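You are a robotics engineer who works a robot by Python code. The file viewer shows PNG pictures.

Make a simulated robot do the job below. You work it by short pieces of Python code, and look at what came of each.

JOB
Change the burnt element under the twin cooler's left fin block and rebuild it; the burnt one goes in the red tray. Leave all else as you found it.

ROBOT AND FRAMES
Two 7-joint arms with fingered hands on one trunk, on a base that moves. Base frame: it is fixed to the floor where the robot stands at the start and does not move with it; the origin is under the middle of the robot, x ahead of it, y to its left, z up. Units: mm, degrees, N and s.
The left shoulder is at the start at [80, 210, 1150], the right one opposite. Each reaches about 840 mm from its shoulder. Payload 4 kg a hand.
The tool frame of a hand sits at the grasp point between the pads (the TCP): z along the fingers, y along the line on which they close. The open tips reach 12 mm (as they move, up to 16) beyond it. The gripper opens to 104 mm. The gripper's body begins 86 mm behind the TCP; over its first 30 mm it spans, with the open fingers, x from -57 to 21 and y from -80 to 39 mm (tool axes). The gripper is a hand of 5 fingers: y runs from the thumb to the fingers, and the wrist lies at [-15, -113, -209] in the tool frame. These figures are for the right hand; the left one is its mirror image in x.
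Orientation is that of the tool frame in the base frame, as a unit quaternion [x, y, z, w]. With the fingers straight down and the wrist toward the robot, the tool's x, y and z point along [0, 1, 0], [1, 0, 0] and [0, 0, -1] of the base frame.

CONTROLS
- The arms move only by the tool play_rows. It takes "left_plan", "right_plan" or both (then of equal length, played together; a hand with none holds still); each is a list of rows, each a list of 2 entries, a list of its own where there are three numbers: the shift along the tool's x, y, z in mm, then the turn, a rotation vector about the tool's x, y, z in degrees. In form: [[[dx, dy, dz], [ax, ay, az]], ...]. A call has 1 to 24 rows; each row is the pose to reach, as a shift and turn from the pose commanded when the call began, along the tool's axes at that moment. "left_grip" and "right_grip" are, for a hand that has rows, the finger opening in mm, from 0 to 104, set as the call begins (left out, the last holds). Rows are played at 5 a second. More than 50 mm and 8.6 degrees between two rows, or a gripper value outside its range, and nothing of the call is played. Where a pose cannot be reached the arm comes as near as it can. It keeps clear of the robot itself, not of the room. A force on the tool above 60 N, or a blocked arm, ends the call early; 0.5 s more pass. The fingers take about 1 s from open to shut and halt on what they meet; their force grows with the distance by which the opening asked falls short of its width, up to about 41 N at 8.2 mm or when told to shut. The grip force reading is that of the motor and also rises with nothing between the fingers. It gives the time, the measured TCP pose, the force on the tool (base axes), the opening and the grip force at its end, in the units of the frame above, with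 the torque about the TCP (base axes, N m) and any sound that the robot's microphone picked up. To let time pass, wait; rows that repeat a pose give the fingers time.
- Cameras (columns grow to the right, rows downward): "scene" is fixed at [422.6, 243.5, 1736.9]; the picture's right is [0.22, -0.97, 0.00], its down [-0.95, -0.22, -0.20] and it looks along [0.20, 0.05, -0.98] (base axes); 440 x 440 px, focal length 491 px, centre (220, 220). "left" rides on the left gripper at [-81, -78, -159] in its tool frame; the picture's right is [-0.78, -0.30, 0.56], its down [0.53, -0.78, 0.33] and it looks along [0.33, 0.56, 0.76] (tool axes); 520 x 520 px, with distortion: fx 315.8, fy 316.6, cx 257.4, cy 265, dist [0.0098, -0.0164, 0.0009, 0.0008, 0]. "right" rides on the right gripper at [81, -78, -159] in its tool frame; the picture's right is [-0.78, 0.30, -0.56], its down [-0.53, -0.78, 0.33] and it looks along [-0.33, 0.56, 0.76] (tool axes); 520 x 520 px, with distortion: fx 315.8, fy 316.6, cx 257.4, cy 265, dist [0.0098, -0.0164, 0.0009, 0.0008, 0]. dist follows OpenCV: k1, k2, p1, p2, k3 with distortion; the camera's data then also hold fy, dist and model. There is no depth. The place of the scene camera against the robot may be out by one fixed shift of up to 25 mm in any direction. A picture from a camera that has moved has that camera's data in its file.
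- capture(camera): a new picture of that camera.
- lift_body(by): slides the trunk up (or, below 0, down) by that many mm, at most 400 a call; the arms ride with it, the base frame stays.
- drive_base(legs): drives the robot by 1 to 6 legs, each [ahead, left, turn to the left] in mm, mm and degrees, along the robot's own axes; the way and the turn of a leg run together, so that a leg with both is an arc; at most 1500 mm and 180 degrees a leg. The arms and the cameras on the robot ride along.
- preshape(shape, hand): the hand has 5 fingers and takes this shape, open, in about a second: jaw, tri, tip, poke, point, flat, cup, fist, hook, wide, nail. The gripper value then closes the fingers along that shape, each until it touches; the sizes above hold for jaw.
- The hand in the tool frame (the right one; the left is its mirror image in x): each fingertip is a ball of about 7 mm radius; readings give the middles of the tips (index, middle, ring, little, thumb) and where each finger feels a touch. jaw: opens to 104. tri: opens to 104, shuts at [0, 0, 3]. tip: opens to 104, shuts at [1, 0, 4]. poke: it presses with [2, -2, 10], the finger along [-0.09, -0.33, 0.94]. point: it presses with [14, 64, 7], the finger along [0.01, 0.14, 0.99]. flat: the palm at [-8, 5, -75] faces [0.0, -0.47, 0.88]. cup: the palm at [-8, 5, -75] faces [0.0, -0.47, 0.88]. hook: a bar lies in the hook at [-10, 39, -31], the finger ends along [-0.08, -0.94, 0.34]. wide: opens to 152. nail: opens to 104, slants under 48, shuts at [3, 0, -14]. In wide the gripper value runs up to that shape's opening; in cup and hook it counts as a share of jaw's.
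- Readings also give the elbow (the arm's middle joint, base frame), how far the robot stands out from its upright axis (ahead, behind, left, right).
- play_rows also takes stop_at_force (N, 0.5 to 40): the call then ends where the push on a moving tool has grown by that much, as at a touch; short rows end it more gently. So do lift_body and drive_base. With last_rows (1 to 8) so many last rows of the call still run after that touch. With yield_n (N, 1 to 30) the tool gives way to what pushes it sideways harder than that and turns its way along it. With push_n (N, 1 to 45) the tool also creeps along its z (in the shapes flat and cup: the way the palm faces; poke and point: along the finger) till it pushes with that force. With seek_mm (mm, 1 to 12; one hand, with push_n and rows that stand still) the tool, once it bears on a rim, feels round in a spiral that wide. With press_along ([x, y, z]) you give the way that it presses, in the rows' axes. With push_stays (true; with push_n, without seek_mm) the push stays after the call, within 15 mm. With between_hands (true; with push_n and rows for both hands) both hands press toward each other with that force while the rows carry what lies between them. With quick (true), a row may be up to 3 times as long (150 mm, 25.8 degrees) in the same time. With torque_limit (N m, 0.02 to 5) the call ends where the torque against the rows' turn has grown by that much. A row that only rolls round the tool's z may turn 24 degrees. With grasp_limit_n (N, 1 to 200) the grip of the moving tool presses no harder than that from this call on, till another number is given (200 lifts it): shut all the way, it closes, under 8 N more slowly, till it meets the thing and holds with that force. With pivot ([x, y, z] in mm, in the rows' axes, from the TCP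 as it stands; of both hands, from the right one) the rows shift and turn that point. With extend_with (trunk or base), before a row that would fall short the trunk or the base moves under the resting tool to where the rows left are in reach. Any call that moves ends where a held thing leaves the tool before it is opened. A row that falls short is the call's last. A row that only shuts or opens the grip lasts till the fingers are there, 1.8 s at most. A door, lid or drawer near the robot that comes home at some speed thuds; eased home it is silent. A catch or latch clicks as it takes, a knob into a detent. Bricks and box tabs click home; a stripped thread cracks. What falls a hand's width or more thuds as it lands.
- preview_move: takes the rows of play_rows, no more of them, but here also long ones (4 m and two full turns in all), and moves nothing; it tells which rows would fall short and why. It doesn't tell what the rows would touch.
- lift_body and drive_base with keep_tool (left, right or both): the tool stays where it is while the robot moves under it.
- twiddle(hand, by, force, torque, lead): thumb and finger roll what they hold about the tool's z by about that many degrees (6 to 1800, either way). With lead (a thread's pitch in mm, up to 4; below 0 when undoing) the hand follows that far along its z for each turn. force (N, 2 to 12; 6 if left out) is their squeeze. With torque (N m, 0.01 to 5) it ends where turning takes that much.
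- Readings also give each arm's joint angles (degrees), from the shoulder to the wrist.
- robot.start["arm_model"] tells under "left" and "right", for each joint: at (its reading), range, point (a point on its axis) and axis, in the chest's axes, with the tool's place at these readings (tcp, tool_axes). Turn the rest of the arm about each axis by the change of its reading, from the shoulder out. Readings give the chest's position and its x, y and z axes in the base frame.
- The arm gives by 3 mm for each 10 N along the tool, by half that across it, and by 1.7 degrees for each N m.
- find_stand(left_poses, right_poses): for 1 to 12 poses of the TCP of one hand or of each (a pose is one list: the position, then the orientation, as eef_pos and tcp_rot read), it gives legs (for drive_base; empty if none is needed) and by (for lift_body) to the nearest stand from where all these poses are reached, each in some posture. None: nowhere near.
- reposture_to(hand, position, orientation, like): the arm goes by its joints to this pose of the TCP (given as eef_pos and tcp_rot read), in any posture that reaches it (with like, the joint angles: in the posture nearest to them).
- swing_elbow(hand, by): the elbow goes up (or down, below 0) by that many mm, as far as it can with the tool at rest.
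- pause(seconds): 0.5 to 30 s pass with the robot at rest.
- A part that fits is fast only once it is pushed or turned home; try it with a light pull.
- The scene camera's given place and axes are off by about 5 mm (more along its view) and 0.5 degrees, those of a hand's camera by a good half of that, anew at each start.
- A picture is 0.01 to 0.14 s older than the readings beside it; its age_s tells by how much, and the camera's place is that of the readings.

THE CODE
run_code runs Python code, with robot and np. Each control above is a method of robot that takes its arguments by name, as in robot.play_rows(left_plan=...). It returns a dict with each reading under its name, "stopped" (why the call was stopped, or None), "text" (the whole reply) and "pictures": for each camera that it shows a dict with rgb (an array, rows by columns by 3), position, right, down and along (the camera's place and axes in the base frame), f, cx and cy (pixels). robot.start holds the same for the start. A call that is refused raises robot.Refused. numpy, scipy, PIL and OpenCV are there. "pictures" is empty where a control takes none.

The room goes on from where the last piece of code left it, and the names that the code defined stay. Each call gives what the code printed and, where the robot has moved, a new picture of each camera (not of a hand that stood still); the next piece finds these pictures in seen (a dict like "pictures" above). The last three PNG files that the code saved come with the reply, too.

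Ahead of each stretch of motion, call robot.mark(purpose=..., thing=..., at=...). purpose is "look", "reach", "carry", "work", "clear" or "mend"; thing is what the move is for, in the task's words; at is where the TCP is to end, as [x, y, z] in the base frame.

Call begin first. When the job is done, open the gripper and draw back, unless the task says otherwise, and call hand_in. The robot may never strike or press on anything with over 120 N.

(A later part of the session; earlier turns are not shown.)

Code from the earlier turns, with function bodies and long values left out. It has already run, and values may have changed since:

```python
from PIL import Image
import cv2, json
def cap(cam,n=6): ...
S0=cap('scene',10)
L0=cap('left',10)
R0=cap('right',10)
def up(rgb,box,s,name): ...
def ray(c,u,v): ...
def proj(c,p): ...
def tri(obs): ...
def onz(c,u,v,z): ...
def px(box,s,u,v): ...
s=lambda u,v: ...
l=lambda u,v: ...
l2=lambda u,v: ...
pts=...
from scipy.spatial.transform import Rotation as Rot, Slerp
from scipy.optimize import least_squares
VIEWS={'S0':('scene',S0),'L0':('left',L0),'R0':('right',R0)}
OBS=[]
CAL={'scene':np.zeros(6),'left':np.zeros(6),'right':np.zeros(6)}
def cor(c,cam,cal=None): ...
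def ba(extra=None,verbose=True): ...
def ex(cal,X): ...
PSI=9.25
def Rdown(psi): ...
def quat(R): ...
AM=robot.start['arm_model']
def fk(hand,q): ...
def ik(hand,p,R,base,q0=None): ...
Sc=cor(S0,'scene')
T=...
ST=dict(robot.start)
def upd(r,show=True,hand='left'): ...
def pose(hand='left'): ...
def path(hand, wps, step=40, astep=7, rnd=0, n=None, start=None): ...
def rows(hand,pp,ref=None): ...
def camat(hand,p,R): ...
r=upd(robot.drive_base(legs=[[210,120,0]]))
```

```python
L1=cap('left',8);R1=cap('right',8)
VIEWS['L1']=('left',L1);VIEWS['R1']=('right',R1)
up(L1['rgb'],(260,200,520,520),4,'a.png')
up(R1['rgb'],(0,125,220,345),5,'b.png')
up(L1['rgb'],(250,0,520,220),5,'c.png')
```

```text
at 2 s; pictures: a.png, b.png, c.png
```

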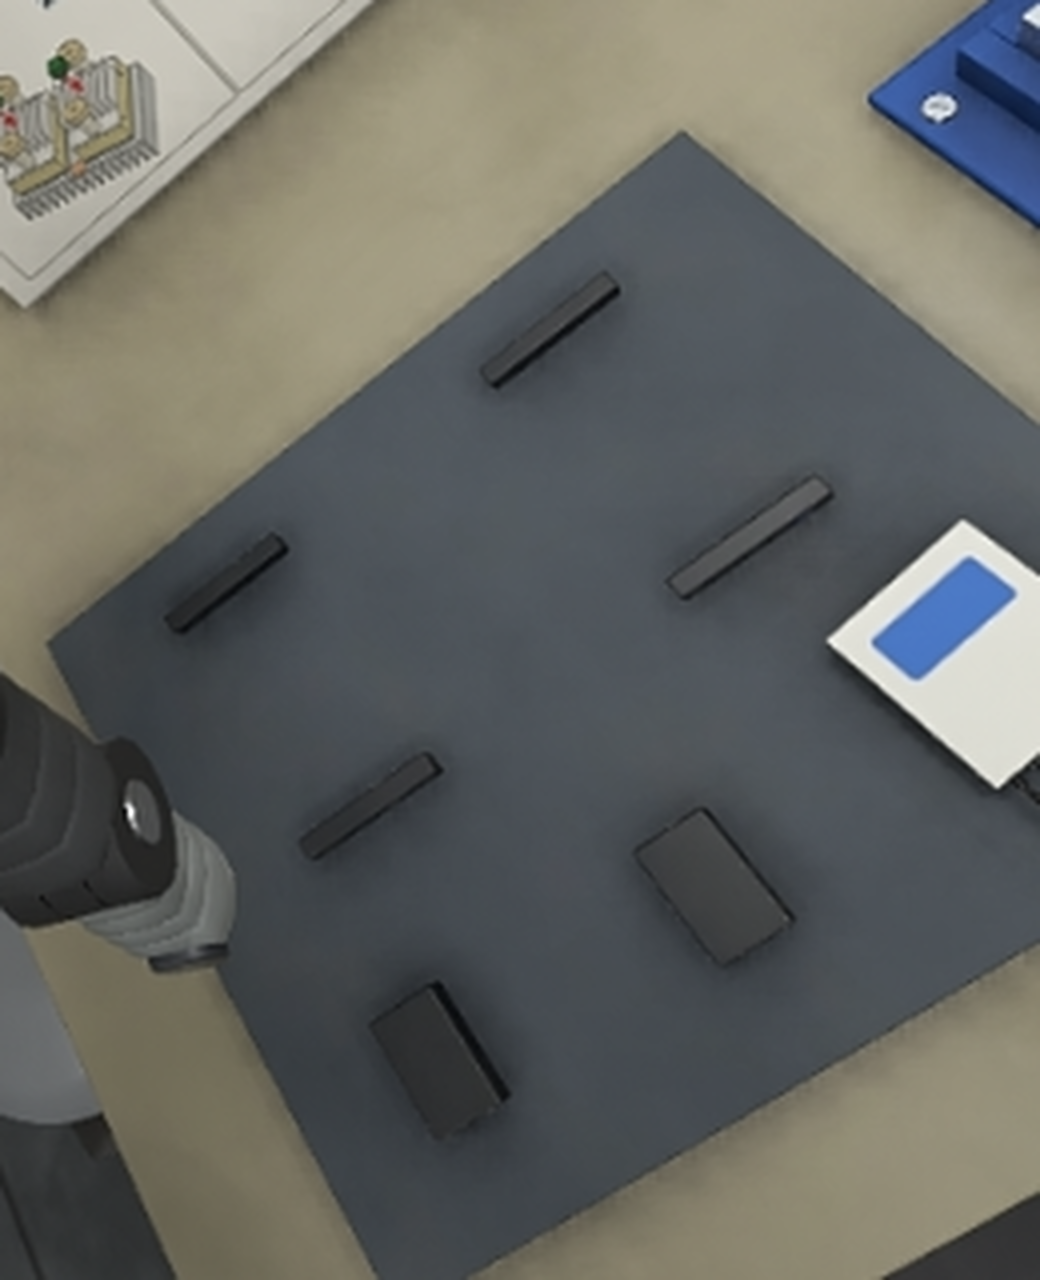

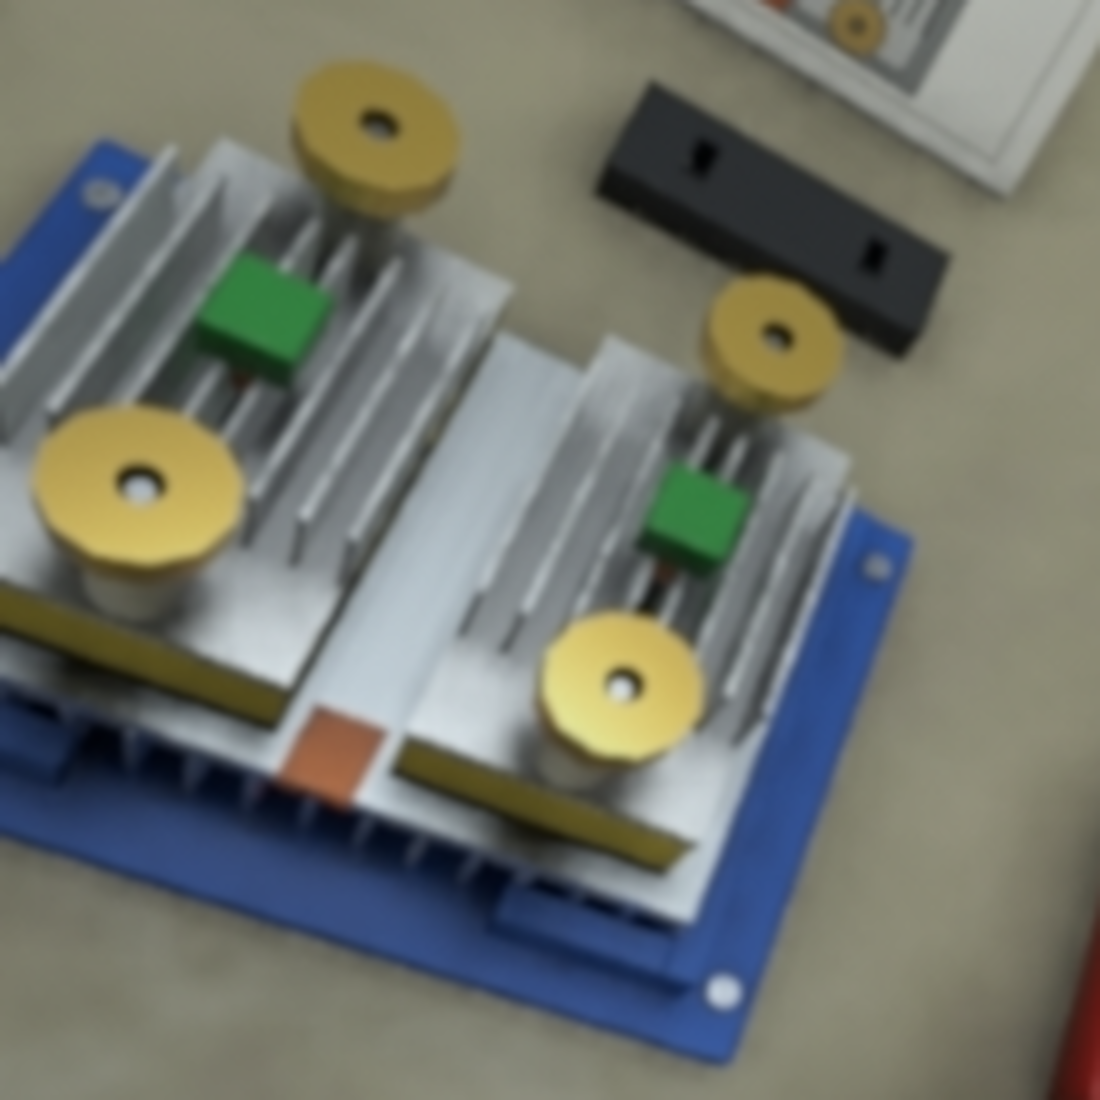

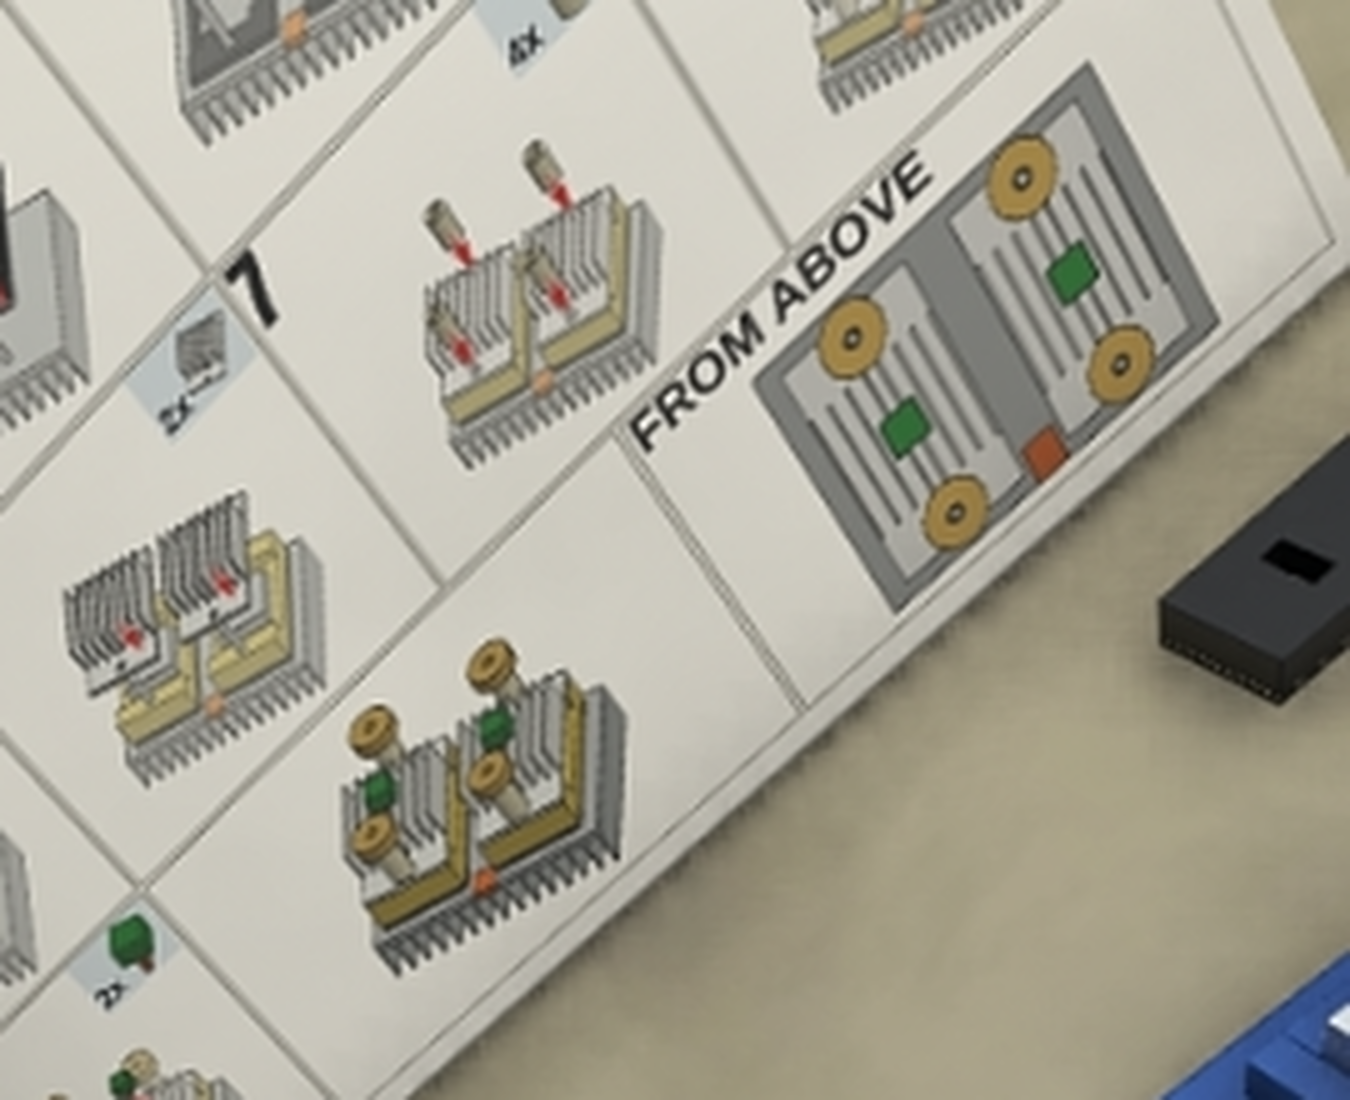

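```python
def add(view,box,sc,d,sg=0.4):
    for k,(u,v) in d.items():
        OBS[:]=[o for o in OBS if not(o[0]==view and o[1]==k)]
        OBS.append((view,k,*px(box,sc,u,v),sg))
add('L1',(260,200),4,dict(screwFL=(939,107),matFR=(683,130),elFL=(827,641),elFR=(963,519),elNL=(999,788),matFL=(47,643),railRF=(548,325),railRN=(749,536),railLF=(225,580),railLN=(369,803),pedM=(713,885),pedL=(435,1060),boardL=(24,307)))
add('R1',(0,125),5,dict(nutLN=(141,484),nutLF=(379,124),nutRN=(623,685),nutRF=(777,337),screwFL=(100,193),screwFR=(877,567),screwNR=(724,992),orange=(332,757),greenL=(264,307),greenR=(696,512),holderR=(875,257),holderL=(704,158),boardR=(1008,196)))
add('L1',(250,0),5,dict(holderL=(1298,562)))
add('S0',(10,105),4,dict(matFL=(101,148),railRF=(464,204),railRN=(450,346),railLF=(221,192),railLN=(204,334),pedM=(314,451),pedL=(146,443),holderL=(898,88)),0.6)
add('L0',(170,170),5,dict(railRF=(441,216),railRN=(544,358),pedM=(472,620)),0.5)
add('S0',(30,0),9,dict(boardL=(348,838)));add('S0',(160,0),9,dict(boardR=(1043,942)))
add('L0',(40,0),4,dict(boardR=(1255,197),boardTL=(22,392)))
add('L1',(0,0),1,dict(boardTL=(88,115)),0.8)
X=ba(ex)
```

```text
{'scene': array([12.78,  4.07,  3.17, -0.04,  0.07,  0.43]), 'left': array([ 0.56,  2.18,  1.39, -0.54, -0.16, -0.01]), 'right': array([ 2.21, -1.16, -0.81,  0.17,  0.23, -0.35])}
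rms 0.4397537605930388
boardL [802.3 631.5 806. ]
boardR [870.  214.  803.3]
boardTL [ 954.6  655.6 1066.3]
elFL [594.8 468.1 820.2]
elFR [606.5 429.3 818.9]
elNL [556.4 456.4 819.4]
elNR [566.7 418.  820.5]
greenL [645.4 307.6 899.5]
greenR [657.5 232.9 899.3]
holderL [799.9 284.5 814.1]
holderR [807.6 235.1 815.9]
matFL [682.1 660.9 819.7]
matFR [729.  421.4 804.4]
matNR [541.4 389.4 802.8]
nutLF [686.6 314.5 904.2]
nutLN [605.7 300.8 904.2]
nutRF [699.1 239.5 904.2]
nutRN [618.1 226.  904.1]
orange [604.2 262.1 835.8]
pedL [545.3 597.8 816.2]
pedM [558.6 518.7 815.4]
railLF [677.  601.7 806.4]
railLN [603.2 586.2 815.7]
railRF [696.  480.9 811.2]
railRN [623.7 468.9 811.2]
screwFL [697.1 371.9 807.3]
screwFR [727.  189.5 807.3]
screwNL [578.3 351.5 807.4]
screwNR [608.5 169.7 807.4]
at 2 s; pictures: none, as the robot has not moved
```

```python
RD=Rdown(PSI)
U=RD[:,0].copy();V=-RD[:,1].copy();Z=np.array([0,0,1.])
r=upd(robot.preshape(shape='tip',hand='left'));print(r['left_fingertips'])
def smooth(p0,R0,p1,R1,n):
    out=[];rv=Rot.from_matrix(R0.T@R1).as_rotvec()
    for i in range(1,n+1):
        t=i/n; t=0.65*t+0.35*(3*t*t-2*t**3)
        out.append((p0+(np.array(p1,float)-p0)*t,R0@Rot.from_rotvec(rv*t).as_matrix()))
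    return out
pl=smooth(*pose('left'),(645.4,307.6,950),RD,12)
pr=smooth(*pose('right'),(560,-140,1017),pose('right')[1],8);pr+=[pr[-1]]*4
pv=robot.preview_move(left_plan=rows('left',pl),right_plan=rows('right',pr));print(pv['text'])
```

```text
t 3.3 stop None | p [ 638.6  552.4 1020.6] psi 89.84 zax [-0.    -0.003 -1.   ] F [0.2, -0.6, -0.4] T [0.0, 0.02, 0.0] gap 103.1 gf 0.0
[[-1.4, 58.1, 3.3], [8.8, -3.7, -42.0], [25.2, -6.7, -51.6], [37.6, -8.5, -55.8], [0.5, -58.8, 1.3]]
every row is in reach
left fingertips at the last pose, as now bent (base frame): [[653.0, 248.0, 947.0], [653.0, 311.0, 992.0], [668.0, 317.0, 1002.0], [680.0, 321.0, 1006.0], [635.0, 364.0, 948.0]]
right fingertips at the last pose, as now bent (base frame): [[617.0, -136.0, 1014.0], [618.0, -153.0, 1013.0], [618.0, -170.0, 1017.0], [616.0, -185.0, 1036.0], [500.0, -141.0, 1015.0]]
at 3 s; pictures: scene
```

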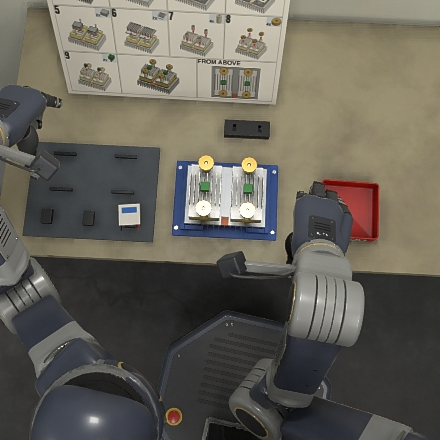

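```python
r=upd(robot.play_rows(left_plan=rows('left',pl),right_plan=rows('right',pr),left_grip=36));print(r['left_fingertips'],r['left_joint angles'],r['left_elbow'])
L2=cap('left',8);VIEWS['L2']=('left',L2)
up(L2['rgb'],(170,170,470,470),4,'a.png')
```

```text
t 6.9 stop None | p [646.4 306.8 949.2] psi 9.40 zax [-0.002  0.004 -1.   ] F [-1.7, -1.0, -0.5] T [0.03, 0.0, 0.0] gap 34.9 gf 0.0
    {"left joints allow a turn about the tool's z of": [140.0, -190.0], "right joints allow a turn about the tool's z of": [180.0, -40.0]}
[[0.1, 25.4, 3.6], [8.7, -4.2, -46.2], [24.6, -7.3, -55.4], [35.8, -7.9, -61.9], [0.1, -26.0, 2.5]] [53.0, 58.2, -55.2, 99.0, 87.3, -99.6, -43.4] [429.3, 541.3, 982.6]
at 7 s; pictures: scene, right, left, a.png
```

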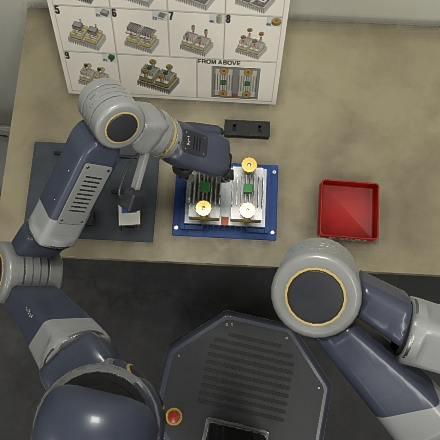

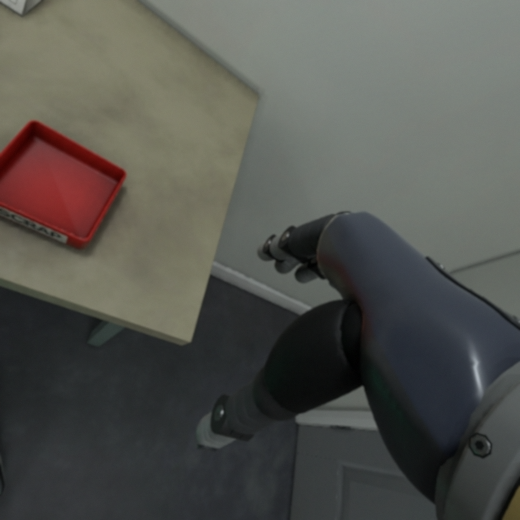

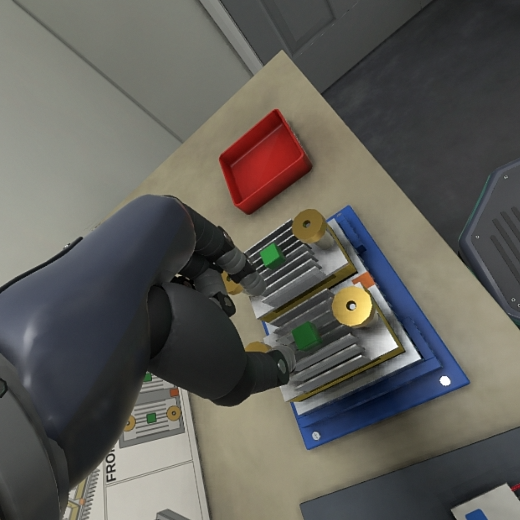

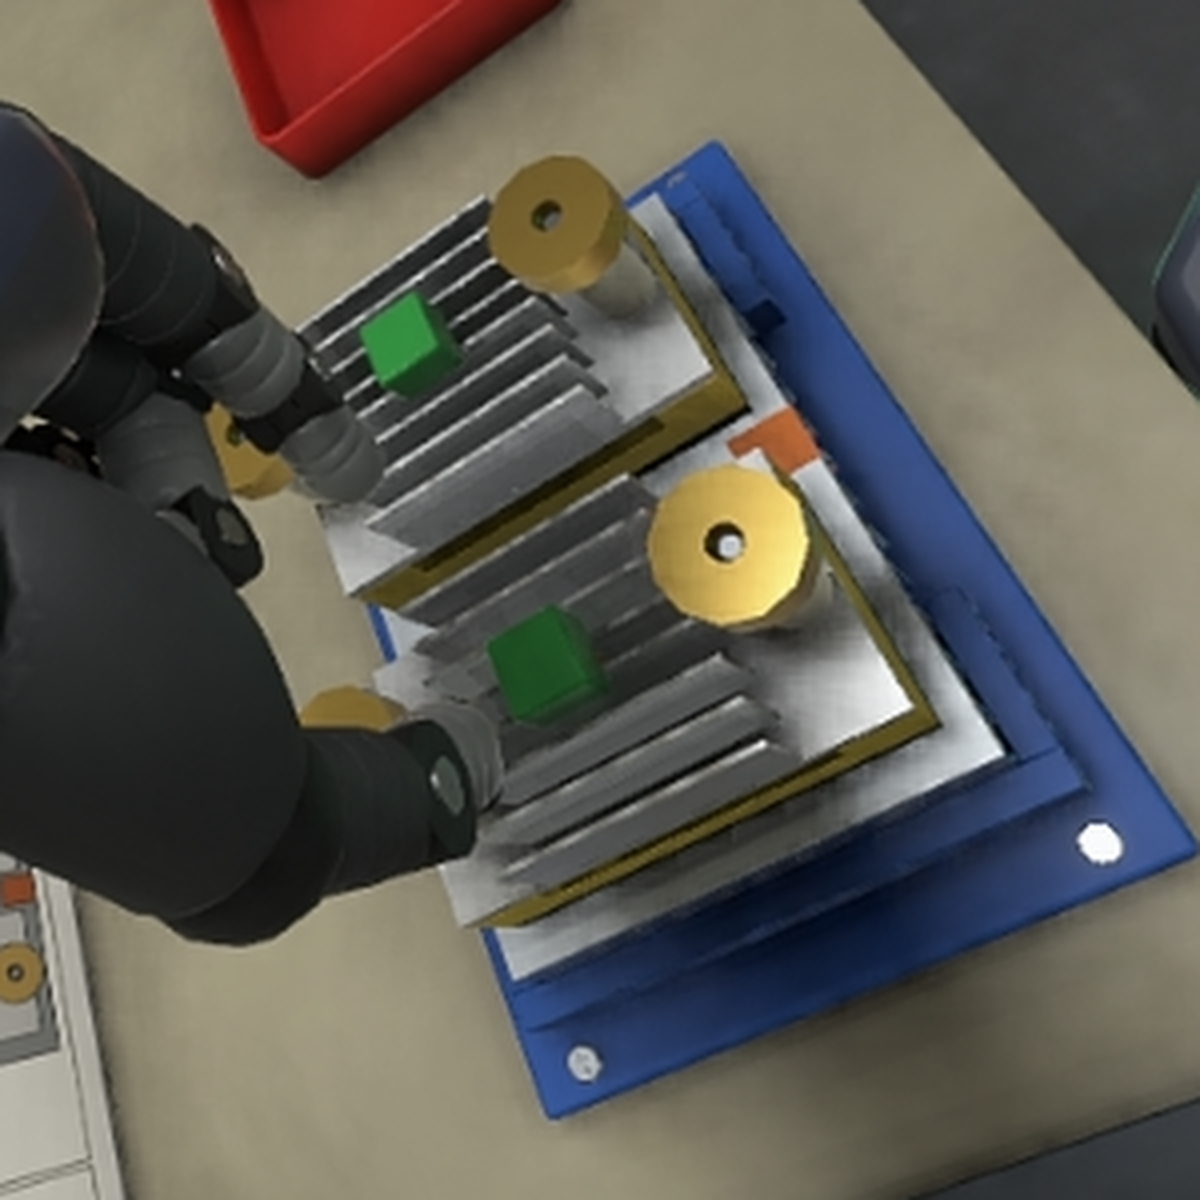

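```python
add('L2',(170,170),4,dict(nutLN=(725,541),nutRN=(545,214),greenL=(533.5,658.5),greenR=(400,337),screwNL=(1100,844),screwFL=(584,1063)),0.3)
add('L2',(170,170),4,dict(nutRF=(238,436),screwNR=(679,180)),0.7)
add('L2',(0,0),1,dict(matFR=(300,503),elFR=(451,507)),0.8)
# fin / plate corners
add('L2',(170,170),4,dict(plNL=(913,709),plFL=(464,928),plNR=(758,448),plFR=(372,675),hsNL=(1006,753),hsFL=(513,981),finLn=(768,741),finRn=(628,474),gA=(486,652),gB=(550,604),gC=(580,664),gD=(518,714)))
add('R1',(0,125),5,dict(plNR=(297,688),plFR=(513,288),plFL=(224,139),finRn=(352,541),gA=(334,296),gB=(289,363),gC=(194,321),gD=(243,253)),0.6)
add('L0',(295,30),5,dict(plNL=(332,729),plNR=(533,548),hsNL=(360,830),hsFL=(116,619),finRn=(442,444),finLn=(250,629),gA=(260,413),gB=(301,440),gC=(250,487),gD=(208,458)),0.6)
X=ba(ex)
def loc(p,o): 
    d=np.array(p)-o; return np.array([d@U,d@V,p[2]]).round(1)
C=(X['nutLN']+X['nutLF'])/2;C[2]=0;print(C)
for k in X: print(k,loc(X[k],C))
def draw(c,cam,items,box,sc,name):
    x0,y0,x1,y1=box
    im=cv2.resize(c['rgb'][y0:y1,x0:x1],None,fx=sc,fy=sc,interpolation=cv2.INTER_LANCZOS4)
    cc=cor(c,cam)
    for it in items:
        P_,col=it[0],it[1]
        uv=np.atleast_2d(proj(cc,P_));q=(uv-[x0,y0]+.5)*sc-.5
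        if len(it)>2:
            d=(np.array(P_)-cc['position'])@cc['along'];cv2.circle(im,tuple((q[0]*16).astype(int)),int(it[2]*cc['f']/d*sc*16),col,1,cv2.LINE_AA,4)
        elif len(q)==1: cv2.drawMarker(im,tuple(q[0].round().astype(int)),col,cv2.MARKER_CROSS,14,1)
        else: cv2.polylines(im,[(q*16).round().astype(np.int32)],False,col,1,cv2.LINE_AA,4)
    Image.fromarray(im).save(name)
def tips():
    p,R=pose();return [(p+R@np.array(t),(255,0,255),7) for t in ST['left_fingertips']]
draw(L2,'left',tips(),(190,240,340,400),7,'a.png')
```

```text
{'scene': array([11.65,  0.4 ,  2.22, -0.22,  0.11,  0.4 ]), 'left': array([-0.92,  1.7 ,  2.65, -0.64, -0.04,  0.05]), 'right': array([ 1.81, -2.72, -0.36,  0.06,  0.21, -0.41])}
rms 0.5899308059947816
  big L0 gC [ 0.07 -1.65]
boardL [802.8 632.5 805.4]
boardR [871.6 214.6 801.2]
boardTL [ 962.1  659.6 1063.3]
elFL [595.4 469.1 819.3]
elFR [607.  430.2 817.8]
elNL [556.9 457.5 818.8]
elNR [567.3 419.  819.8]
finLn [614.5 330.9 885.5]
finRn [624.1 277.  885.6]
gA [657.5 303.1 895. ]
gB [641.2 299.9 897.5]
gC [637.1 313.2 900.8]
gD [652.7 316.8 898.2]
greenL [646.8 308.5 898.3]
greenR [659.2 233.8 897.7]
holderL [800.7 285.2 813. ]
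holderR [809.  235.8 814.2]
hsFL [699.2 354.5 830.3]
hsNL [585.7 335.7 835. ]
matFL [682.1 661.  821. ]
matFR [729.9 422.2 802.7]
matNR [542.  390.4 802.1]
nutLF [687.8 315.4 902.9]
nutLN [606.6 301.7 902.9]
nutRF [700.6 240.4 902.8]
nutRN [619.4 226.7 903. ]
orange [605.1 263.  834.6]
pedL [545.8 599.4 815. ]
pedM [559.2 519.8 814.7]
plFL [692.4 344.9 860.7]
plFR [702.  289.2 861.7]
plNL [594.1 328.5 863.4]
plNR [604.3 272.2 861.6]
railLF [677.6 602.9 805.7]
railLN [603.9 587.8 813.7]
railRF [696.8 482.  809.8]
railRN [624.4 470.  810.3]
screwFL [698.  372.8 806.2]
screwFR [727.9 190.1 806.2]
screwNL [579.  352.6 806.3]
screwNR [609.4 170.3 806.4]
[647.22062903 308.57529573   0.        ]
boardL [205.7 294.7 805.4]
boardR [ 206.4 -128.9  801.2]
boardTL [ 367.2  295.8 1063.3]
elFL [-25.3 166.8 819.3]
elFR [-20.2 126.5 817.8]
elNL [-65.2 161.5 818.8]
elNR [-61.1 121.9 819.8]
finLn [-28.7  27.3 885.5]
finRn [-27.9 -27.4 885.6]
gA [  9.3  -7.  895. ]
gB [ -7.3  -7.6 897.5]
gC [ -9.2   6.2 900.8]
gD [  6.8   7.3 898.2]
greenL [-4.000e-01  0.000e+00  8.983e+02]
greenR [-2.000e-01 -7.570e+01  8.977e+02]
holderL [147.7 -47.7 813. ]
holderR [148.  -97.8 814.2]
hsFL [ 58.7  37.  830.3]
hsNL [-56.4  36.6 835. ]
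matFL [ 91.1 342.3 821. ]
matFR [ 99.9  98.9 802.7]
matNR [-90.7  97.7 802.1]
nutLF [4.120e+01 2.000e-01 9.029e+02]
nutLN [-4.120e+01 -2.000e-01  9.029e+02]
nutRF [ 41.8 -75.9 902.8]
nutRN [-40.6 -76.3 903. ]
orange [-48.9 -38.3 834.6]
pedL [-53.3 303.3 815. ]
pedM [-52.9 222.7 814.7]
plFL [ 50.4  28.5 860.7]
plFR [ 50.9 -27.9 861.7]
plNL [-49.2  28.2 863.4]
plNR [-48.2 -29.  861.6]
railLF [ 77.3 285.6 805.7]
railLN [  2.2 282.6 813.7]
railRF [ 76.8 163.2 809.8]
railRN [  3.4 163.  810.3]
screwFL [ 60.4  55.2 806.2]
screwFR [  60.5 -129.9  806.2]
screwNL [-60.2  54.4 806.3]
screwNR [ -59.6 -130.4  806.4]
at 7 s; pictures: a.png
```

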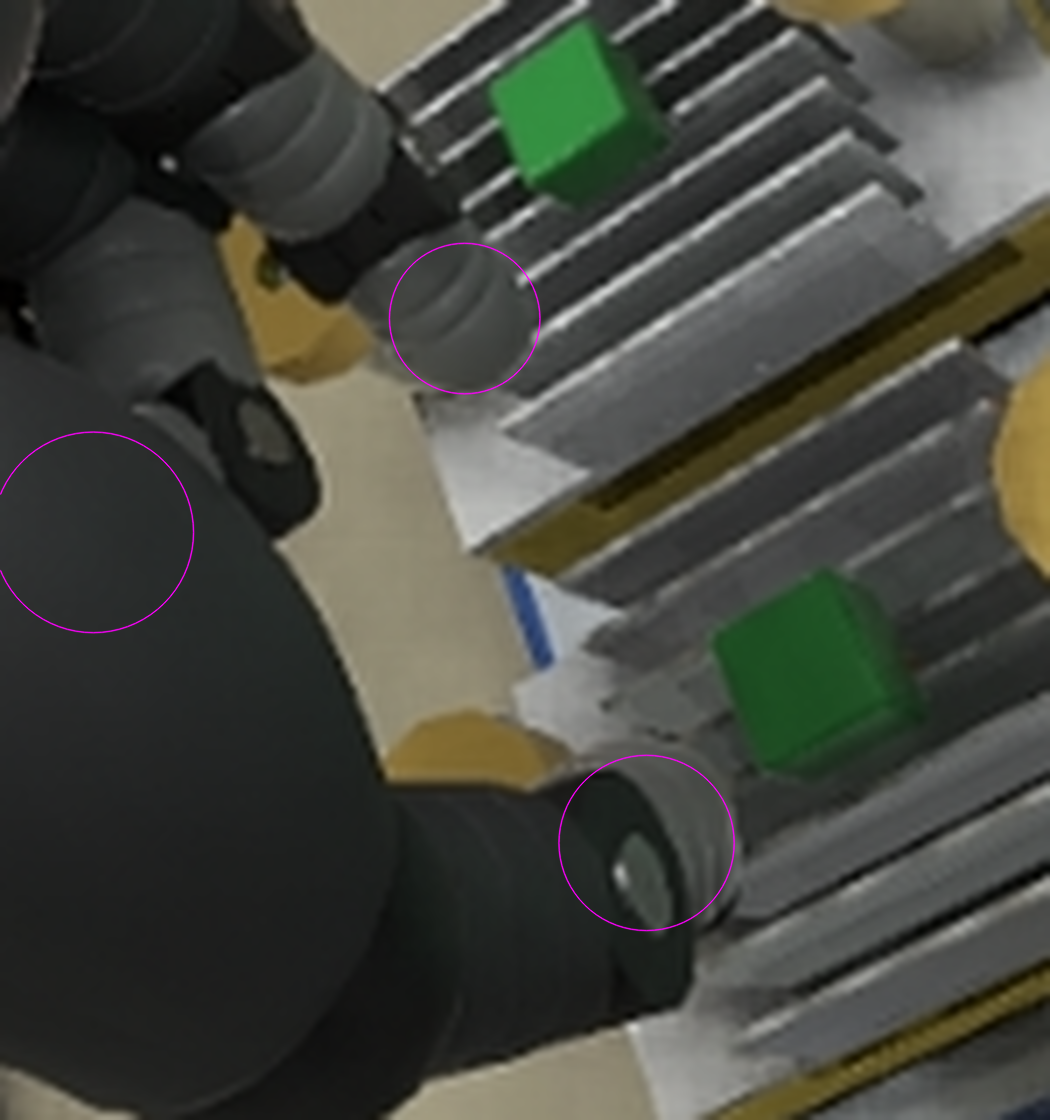

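```python
OBS[:]=[o for o in OBS if o[1] not in('gA','gB','gC','gD','matFL','railLF','railLN')]
X=ba(ex,False);C=(X['nutLN']+X['nutLF'])/2;C[2]=0;print(C,X['greenL'],X['nutLN'],CAL['left'])
c=cor(L2,'left')
for u,v in [(486,652),(550,604),(580,664),(518,714)]: print(loc(onz(c,*px((170,170),4,u,v),X['greenL'][2]),C))
def W(a,b,z,o=None): return (C if o is None else o)+a*U+b*V+z*Z
def box3(a0,a1,b0,b1,z0,z1,col=(255,0,255),o=None):
    it=[]
    for z in(z0,z1): it.append(([W(a,b,z,o) for a,b in[(a0,b0),(a1,b0),(a1,b1),(a0,b1),(a0,b0)]],col))
    for a in(a0,a1):
        for b in(b0,b1): it.append(([W(a,b,z0,o),W(a,b,z1,o)],col))
    return it
def circ(p,r,col=(255,0,255)): return ([np.array(p)+r*(np.cos(t)*U+np.sin(t)*V) for t in np.linspace(0,2*np.pi,33)],col)
zt=X['greenL'][2];zn=X['nutLN'][2]
it=box3(-8,8,-8,8,zt-12,zt)+box3(-8,8,-83.5,-67.5,zt-12,zt)
for k in('nutLN','nutRN','nutLF','nutRF'): it+=[circ(X[k],15),circ(X[k]-10*Z,15),circ(X[k],3)]
draw(L2,'left',it,(245,200,395,365),7,'a.png')
draw(L0,'left',it,(305,35,455,175),8,'b.png')
```

```text
[647.24342112 308.62554109   0.        ] [646.79198609 308.57163614 898.30829313] [606.68247489 301.77831164 902.91752679] [-1.07824699  1.81959686  2.80337695 -0.63112628 -0.01362819  0.03196111]
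[  7.8  -5.4 898.3]
[ -7.3  -7.4 898.3]
[ -8.    4.8 898.3]
[  6.4   7.4 898.3]
at 7 s; pictures: a.png, b.png
```

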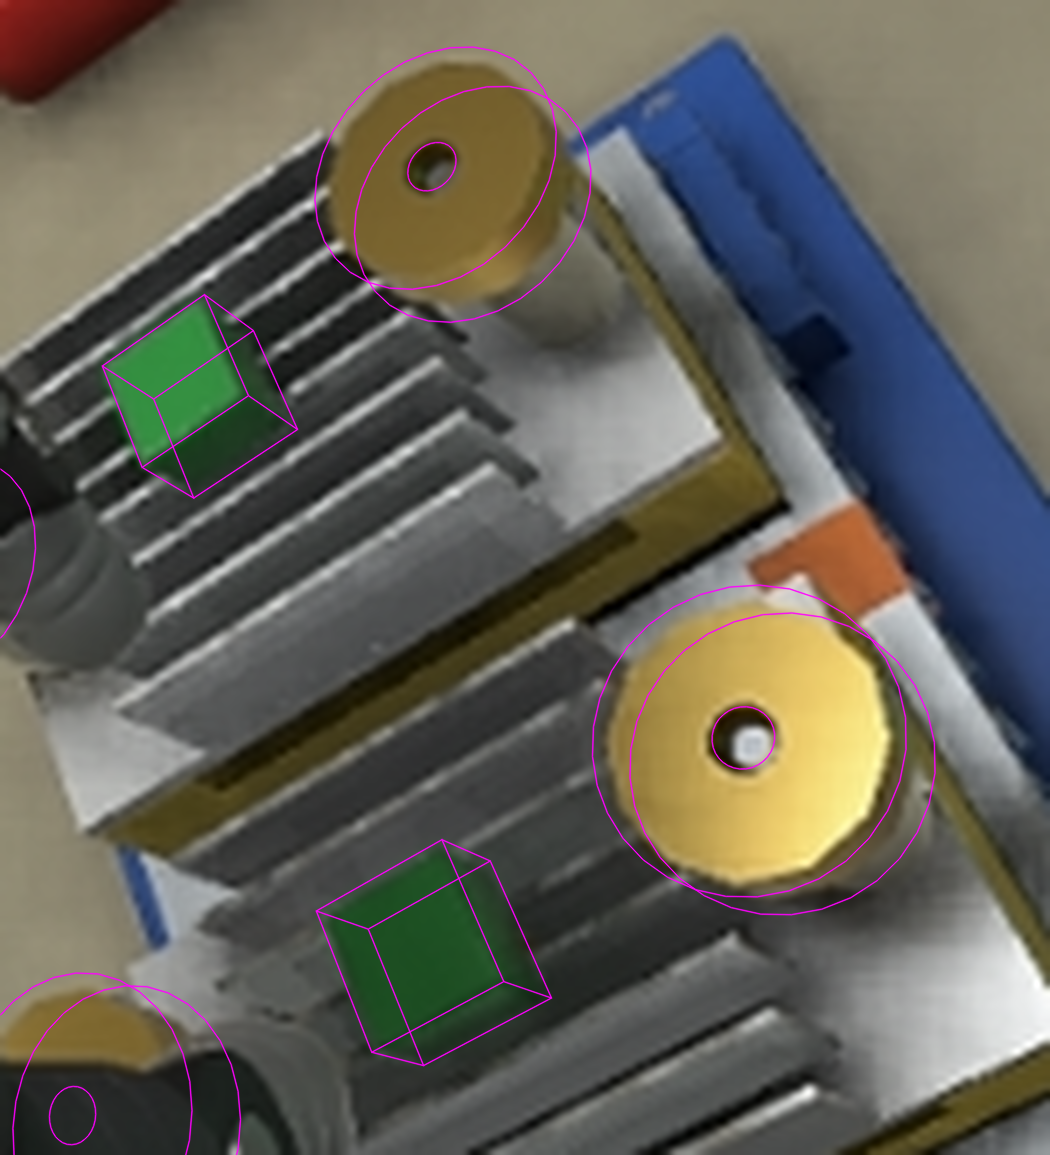

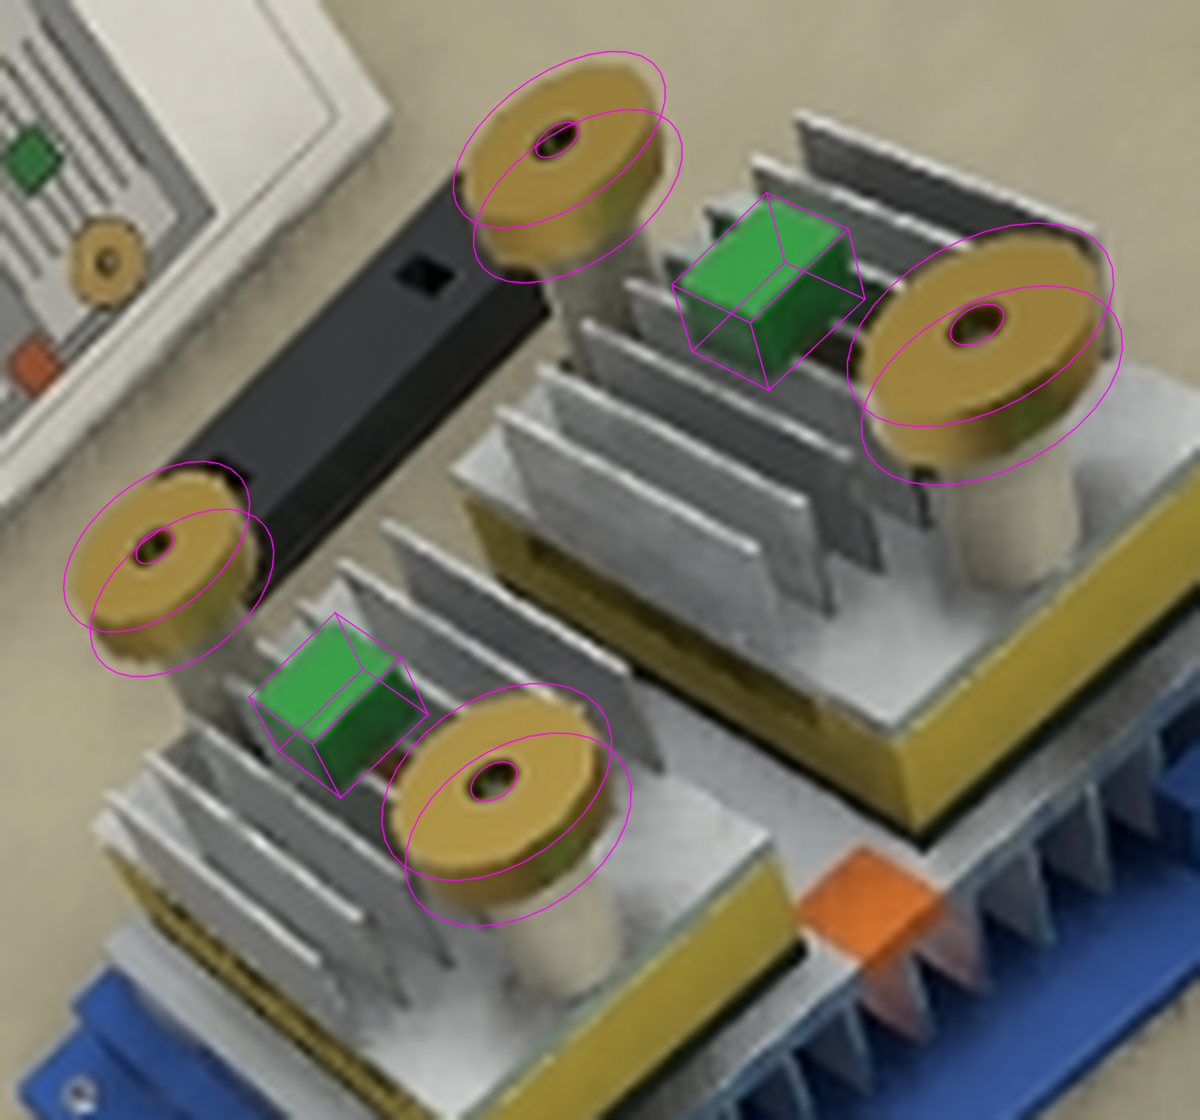

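```python
def flow(wps,R1=None,hand='left',vmax=40,acc=14,v0=12,v1=5,rad=25,amax=7.5,start=None):
    """wps: list of points or (point,maxstep). corners rounded; turn spread over the fast part"""
    p0,R0=start or pose(hand);R1=R0 if R1 is None else R1
    Pn=[p0];Vs=[]
    for w in wps:
        if isinstance(w,tuple) and len(w)==2: Pn.append(np.array(w[0],float));Vs.append(w[1])
        else: Pn.append(np.array(w,float));Vs.append(vmax)
    D=[];Vd=[];cur=Pn[0]
    def seg(a,b,v):
        n=max(1,int(np.linalg.norm(b-a)/.25))
        for i in range(1,n+1): D.append(a+(b-a)*i/n);Vd.append(v)
    D.append(cur);Vd.append(Vs[0])
    for i in range(1,len(Pn)):
        if i<len(Pn)-1 and Vs[i-1]>=vmax and Vs[i]>=vmax:
            a=Pn[i]-cur;b=Pn[i+1]-Pn[i];la,lb=np.linalg.norm(a),np.linalg.norm(b)
            ra=min(rad,la);rb=min(rad*2,lb*.5)
            A=Pn[i]-a/max(la,1e-9)*ra;B=Pn[i]+b/max(lb,1e-9)*rb
            seg(cur,A,Vs[i-1])
            for t in np.linspace(0,1,200)[1:]: D.append((1-t)**2*A+2*t*(1-t)*Pn[i]+t*t*B);Vd.append(min(vmax,28))
            cur=B
        else: seg(cur,Pn[i],Vs[i-1]);cur=Pn[i]
    D=np.array(D);Vd=np.array(Vd,float);ds=np.linalg.norm(np.diff(D,axis=0),axis=1);S=np.r_[0,np.cumsum(ds)]
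    Vd[0]=min(Vd[0],v0);Vd[-1]=min(Vd[-1],v1)
    for i in range(1,len(Vd)): Vd[i]=min(Vd[i],np.sqrt(Vd[i-1]**2+2*acc*ds[i-1]))
    for i in range(len(Vd)-2,-1,-1): Vd[i]=min(Vd[i],np.sqrt(Vd[i+1]**2+2*acc*ds[i]))
    Tt=np.r_[0,np.cumsum(ds/((Vd[1:]+Vd[:-1])/2))]
    fast=np.r_[0,np.cumsum(ds*(np.linalg.norm(np.diff(D,axis=0)[:,:2],axis=1)>0.3*ds))]
    fr=fast/fast[-1] if fast[-1]>5 else S/max(S[-1],1e-9)
    rv=Rot.from_matrix(R0.T@R1).as_rotvec();ang=np.degrees(np.linalg.norm(rv))
    if S[-1]<1e-6: fr=np.linspace(0,1,len(S))
    Tt=np.r_[0,np.cumsum(np.maximum(np.diff(Tt),np.diff(fr)*ang/amax))]
    n=max(1,int(np.ceil(Tt[-1]-1e-6)));out=[]
    for t in np.linspace(0,Tt[-1],n+1)[1:]:
        out.append((np.array([np.interp(t,Tt,D[:,k]) for k in range(3)]),R0@Rot.from_rotvec(rv*np.interp(t,Tt,fr)).as_matrix()))
    out[-1]=(Pn[-1],R1)
    return out
def play(pp,grip=None,show=True,**kw):
    assert len(pp)<=24,len(pp)
    a=dict(left_plan=rows('left',pp),**kw)
    if grip is not None: a['left_grip']=float(grip)
    return upd(robot.play_rows(**a),show)
def grip(g,n=1,**kw):
    return upd(robot.play_rows(left_plan=[[[0,0,0],[0,0,0]]]*n,left_grip=float(g),**kw))
def mark(pu,th,at): robot.mark(purpose=pu,thing=th,at=[round(float(a),1) for a in at])
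REC={}
pp=flow([W(-0.3,0,897.3)],RD,v1=3,acc=8);print(len(pp))
r=play(pp,grip=30)
print(r['left_fingertips'])
A=cap('left',4);draw(A,'left',tips(),(190,230,390,400),5,'a.png')
```

```text
4
t 8.9 stop None | p [647.4 308.  898.6] psi 8.95 zax [-0.004 -0.006 -1.   ] F [0.1, 1.0, 0.3] T [0.03, -0.03, 0.02] gap 28.1 gf 0.1
    {"left joints allow a turn about the tool's z of": [140.0, -110.0]}
[[0.0, 21.5, 3.8], [8.7, -4.2, -46.2], [24.6, -7.3, -55.4], [35.8, -7.9, -61.9], [-0.3, -22.9, 2.8]]
at 9 s; pictures: scene, left, a.png
```

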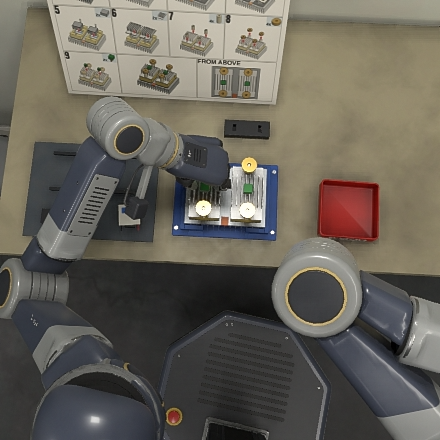

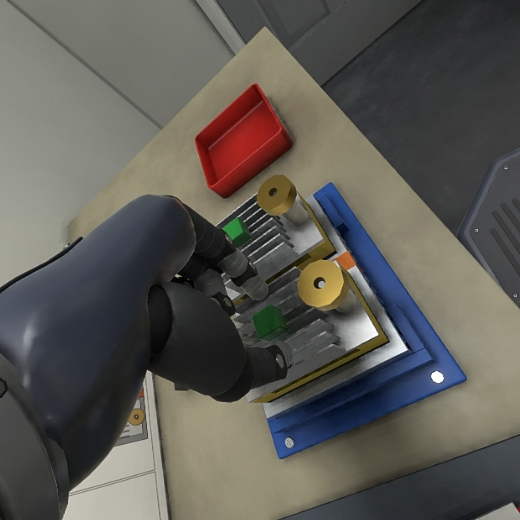

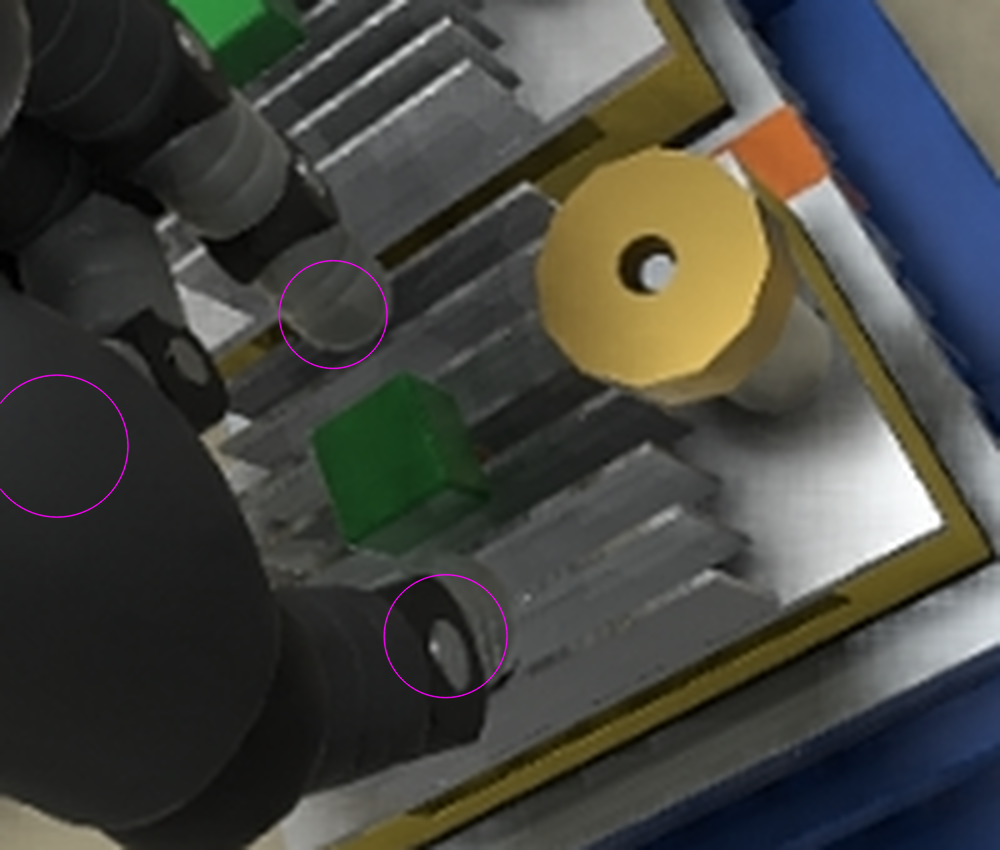

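```python
L3=A;VIEWS['L3']=('left',L3)
add('L3',(190,230),5,dict(nutLN=(648,264)),0.3)
add('L3',(0,0),1,dict(screwNL=(437.2,377),screwFL=(289.3,442.4),nutRN=(273.3,192.2)),0.6)
r=play([(W(-0.3,0,897.3),RD)],grip=0,grasp_limit_n=12)
print(r['text'])
REC['probe_src']=pose();A=cap('left',4);REC['probe_src_img']=A
draw(A,'left',tips(),(190,230,390,400),5,'a.png')
```

```text
t 9.5 stop None | p [645.  308.4 898.2] psi 9.40 zax [ 0.004  0.004 -1.   ] F [0.8, -1.1, 5.4] T [-0.17, -0.06, 0.06] gap 13.6 gf 4.5
    {"left joints allow a turn about the tool's z of": [150.0, -110.0]}
time_s: 9.5
left_eef_pos: [645.0, 308.4, 898.2]
left_tcp_rot: [0.997, 0.082, 0.002, -0.002]
left_wrist_force: [0.8, -1.1, 5.4]
left_ft_torque: [-0.17, -0.06, 0.06]
left_finger_gap: 13.6
left_grasp_force: 4.5
left_shape: tip
left_fingertips: [[-0.6, 15.8, 5.5], [8.7, -4.2, -46.2], [24.6, -7.3, -55.4], [35.8, -7.9, -61.9], [0.5, -15.9, 2.7]]
left_joint angles: [56.6, 51.5, -60.9, 98.9, 81.6, -95.7, -49.4]
left_elbow: [406.9, 531.5, 956.9]
right_eef_pos: [558.2, -141.8, 1015.8]
right_tcp_rot: [0.708, 0.706, -0.001, 0.0]
right_wrist_force: [0.3, 0.2, 1.5]
right_ft_torque: [0.04, 0.03, 0.0]
right_finger_gap: 103.6
right_grasp_force: 0.1
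right_shape: jaw
right_fingertips: [[7.2, 58.0, 2.8], [-11.2, 58.9, 4.5], [-27.9, 58.6, -0.2], [-43.6, 57.2, -18.9], [-0.2, -58.9, 2.5]]
right_joint angles: [-46.4, 99.8, 67.1, 137.1, -76.1, -98.8, -88.7]
right_elbow: [484.9, 140.1, 1194.7]
left joints allow a turn about the tool's z of: [150.0, -110.0]
trunk travel left (down, up): [-525.0, 315.0]
robot x, y, heading: [212.8, 122.8, -0.2]
stands out: [498.0, 270.0, 485.0, 325.0]
chest position: [214.4, 122.5, 1151.3]
chest axes: [[1.0, -0.0033, -0.0018], [0.0033, 1.0, -0.0007], [0.0018, 0.0007, 1.0]]
at 10 s; pictures: scene, left, a.png
```

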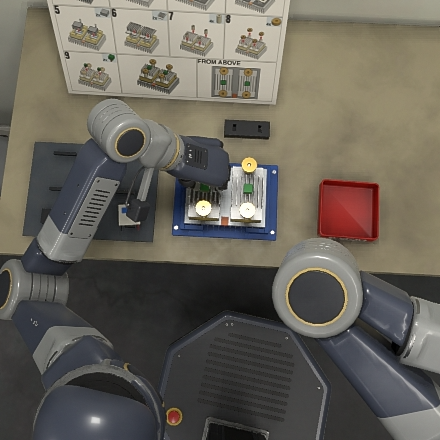

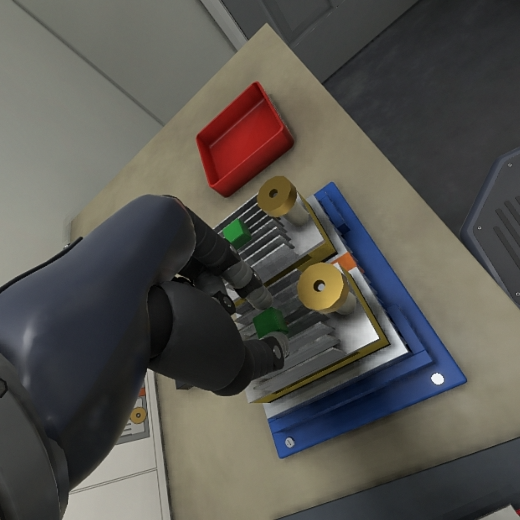

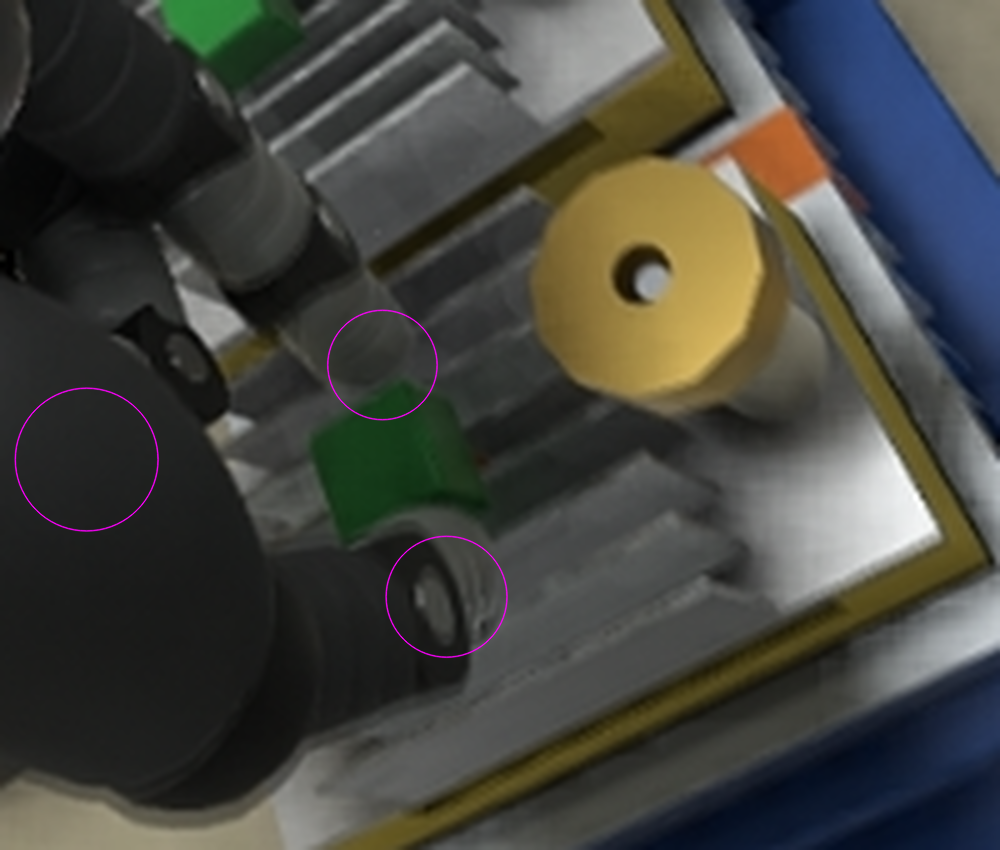

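```python
r=upd(robot.pause(seconds=0.5));print(r['left_fingertips'])
REC['probe_src']=pose();A=cap('left',4);REC['probe_src_img']=A
draw(A,'left',tips(),(190,230,390,400),5,'a.png')
```

```text
t 10.3 stop None | p [646.6 306.8 898.4] psi 9.40 zax [ 0.002  0.004 -1.   ] F [0.1, 0.0, 2.7] T [0.01, 0.01, 0.03] gap 10.9 gf 10.4
    {'left_mean force': [0.67, 0.27, 3.21], 'left_touch': [[-0.7, 5.6, 4.3], None, None, None, [0.5, -9.3, 3.2]], 'right_mean force': [0.13, 0.12, 0.38]}
[[-1.1, 10.8, 3.9], [9.0, -2.9, -53.4], [25.0, -7.5, -61.5], [36.0, -8.2, -65.2], [0.0, -13.7, 3.5]]
at 10 s; pictures: scene, left, a.png
```

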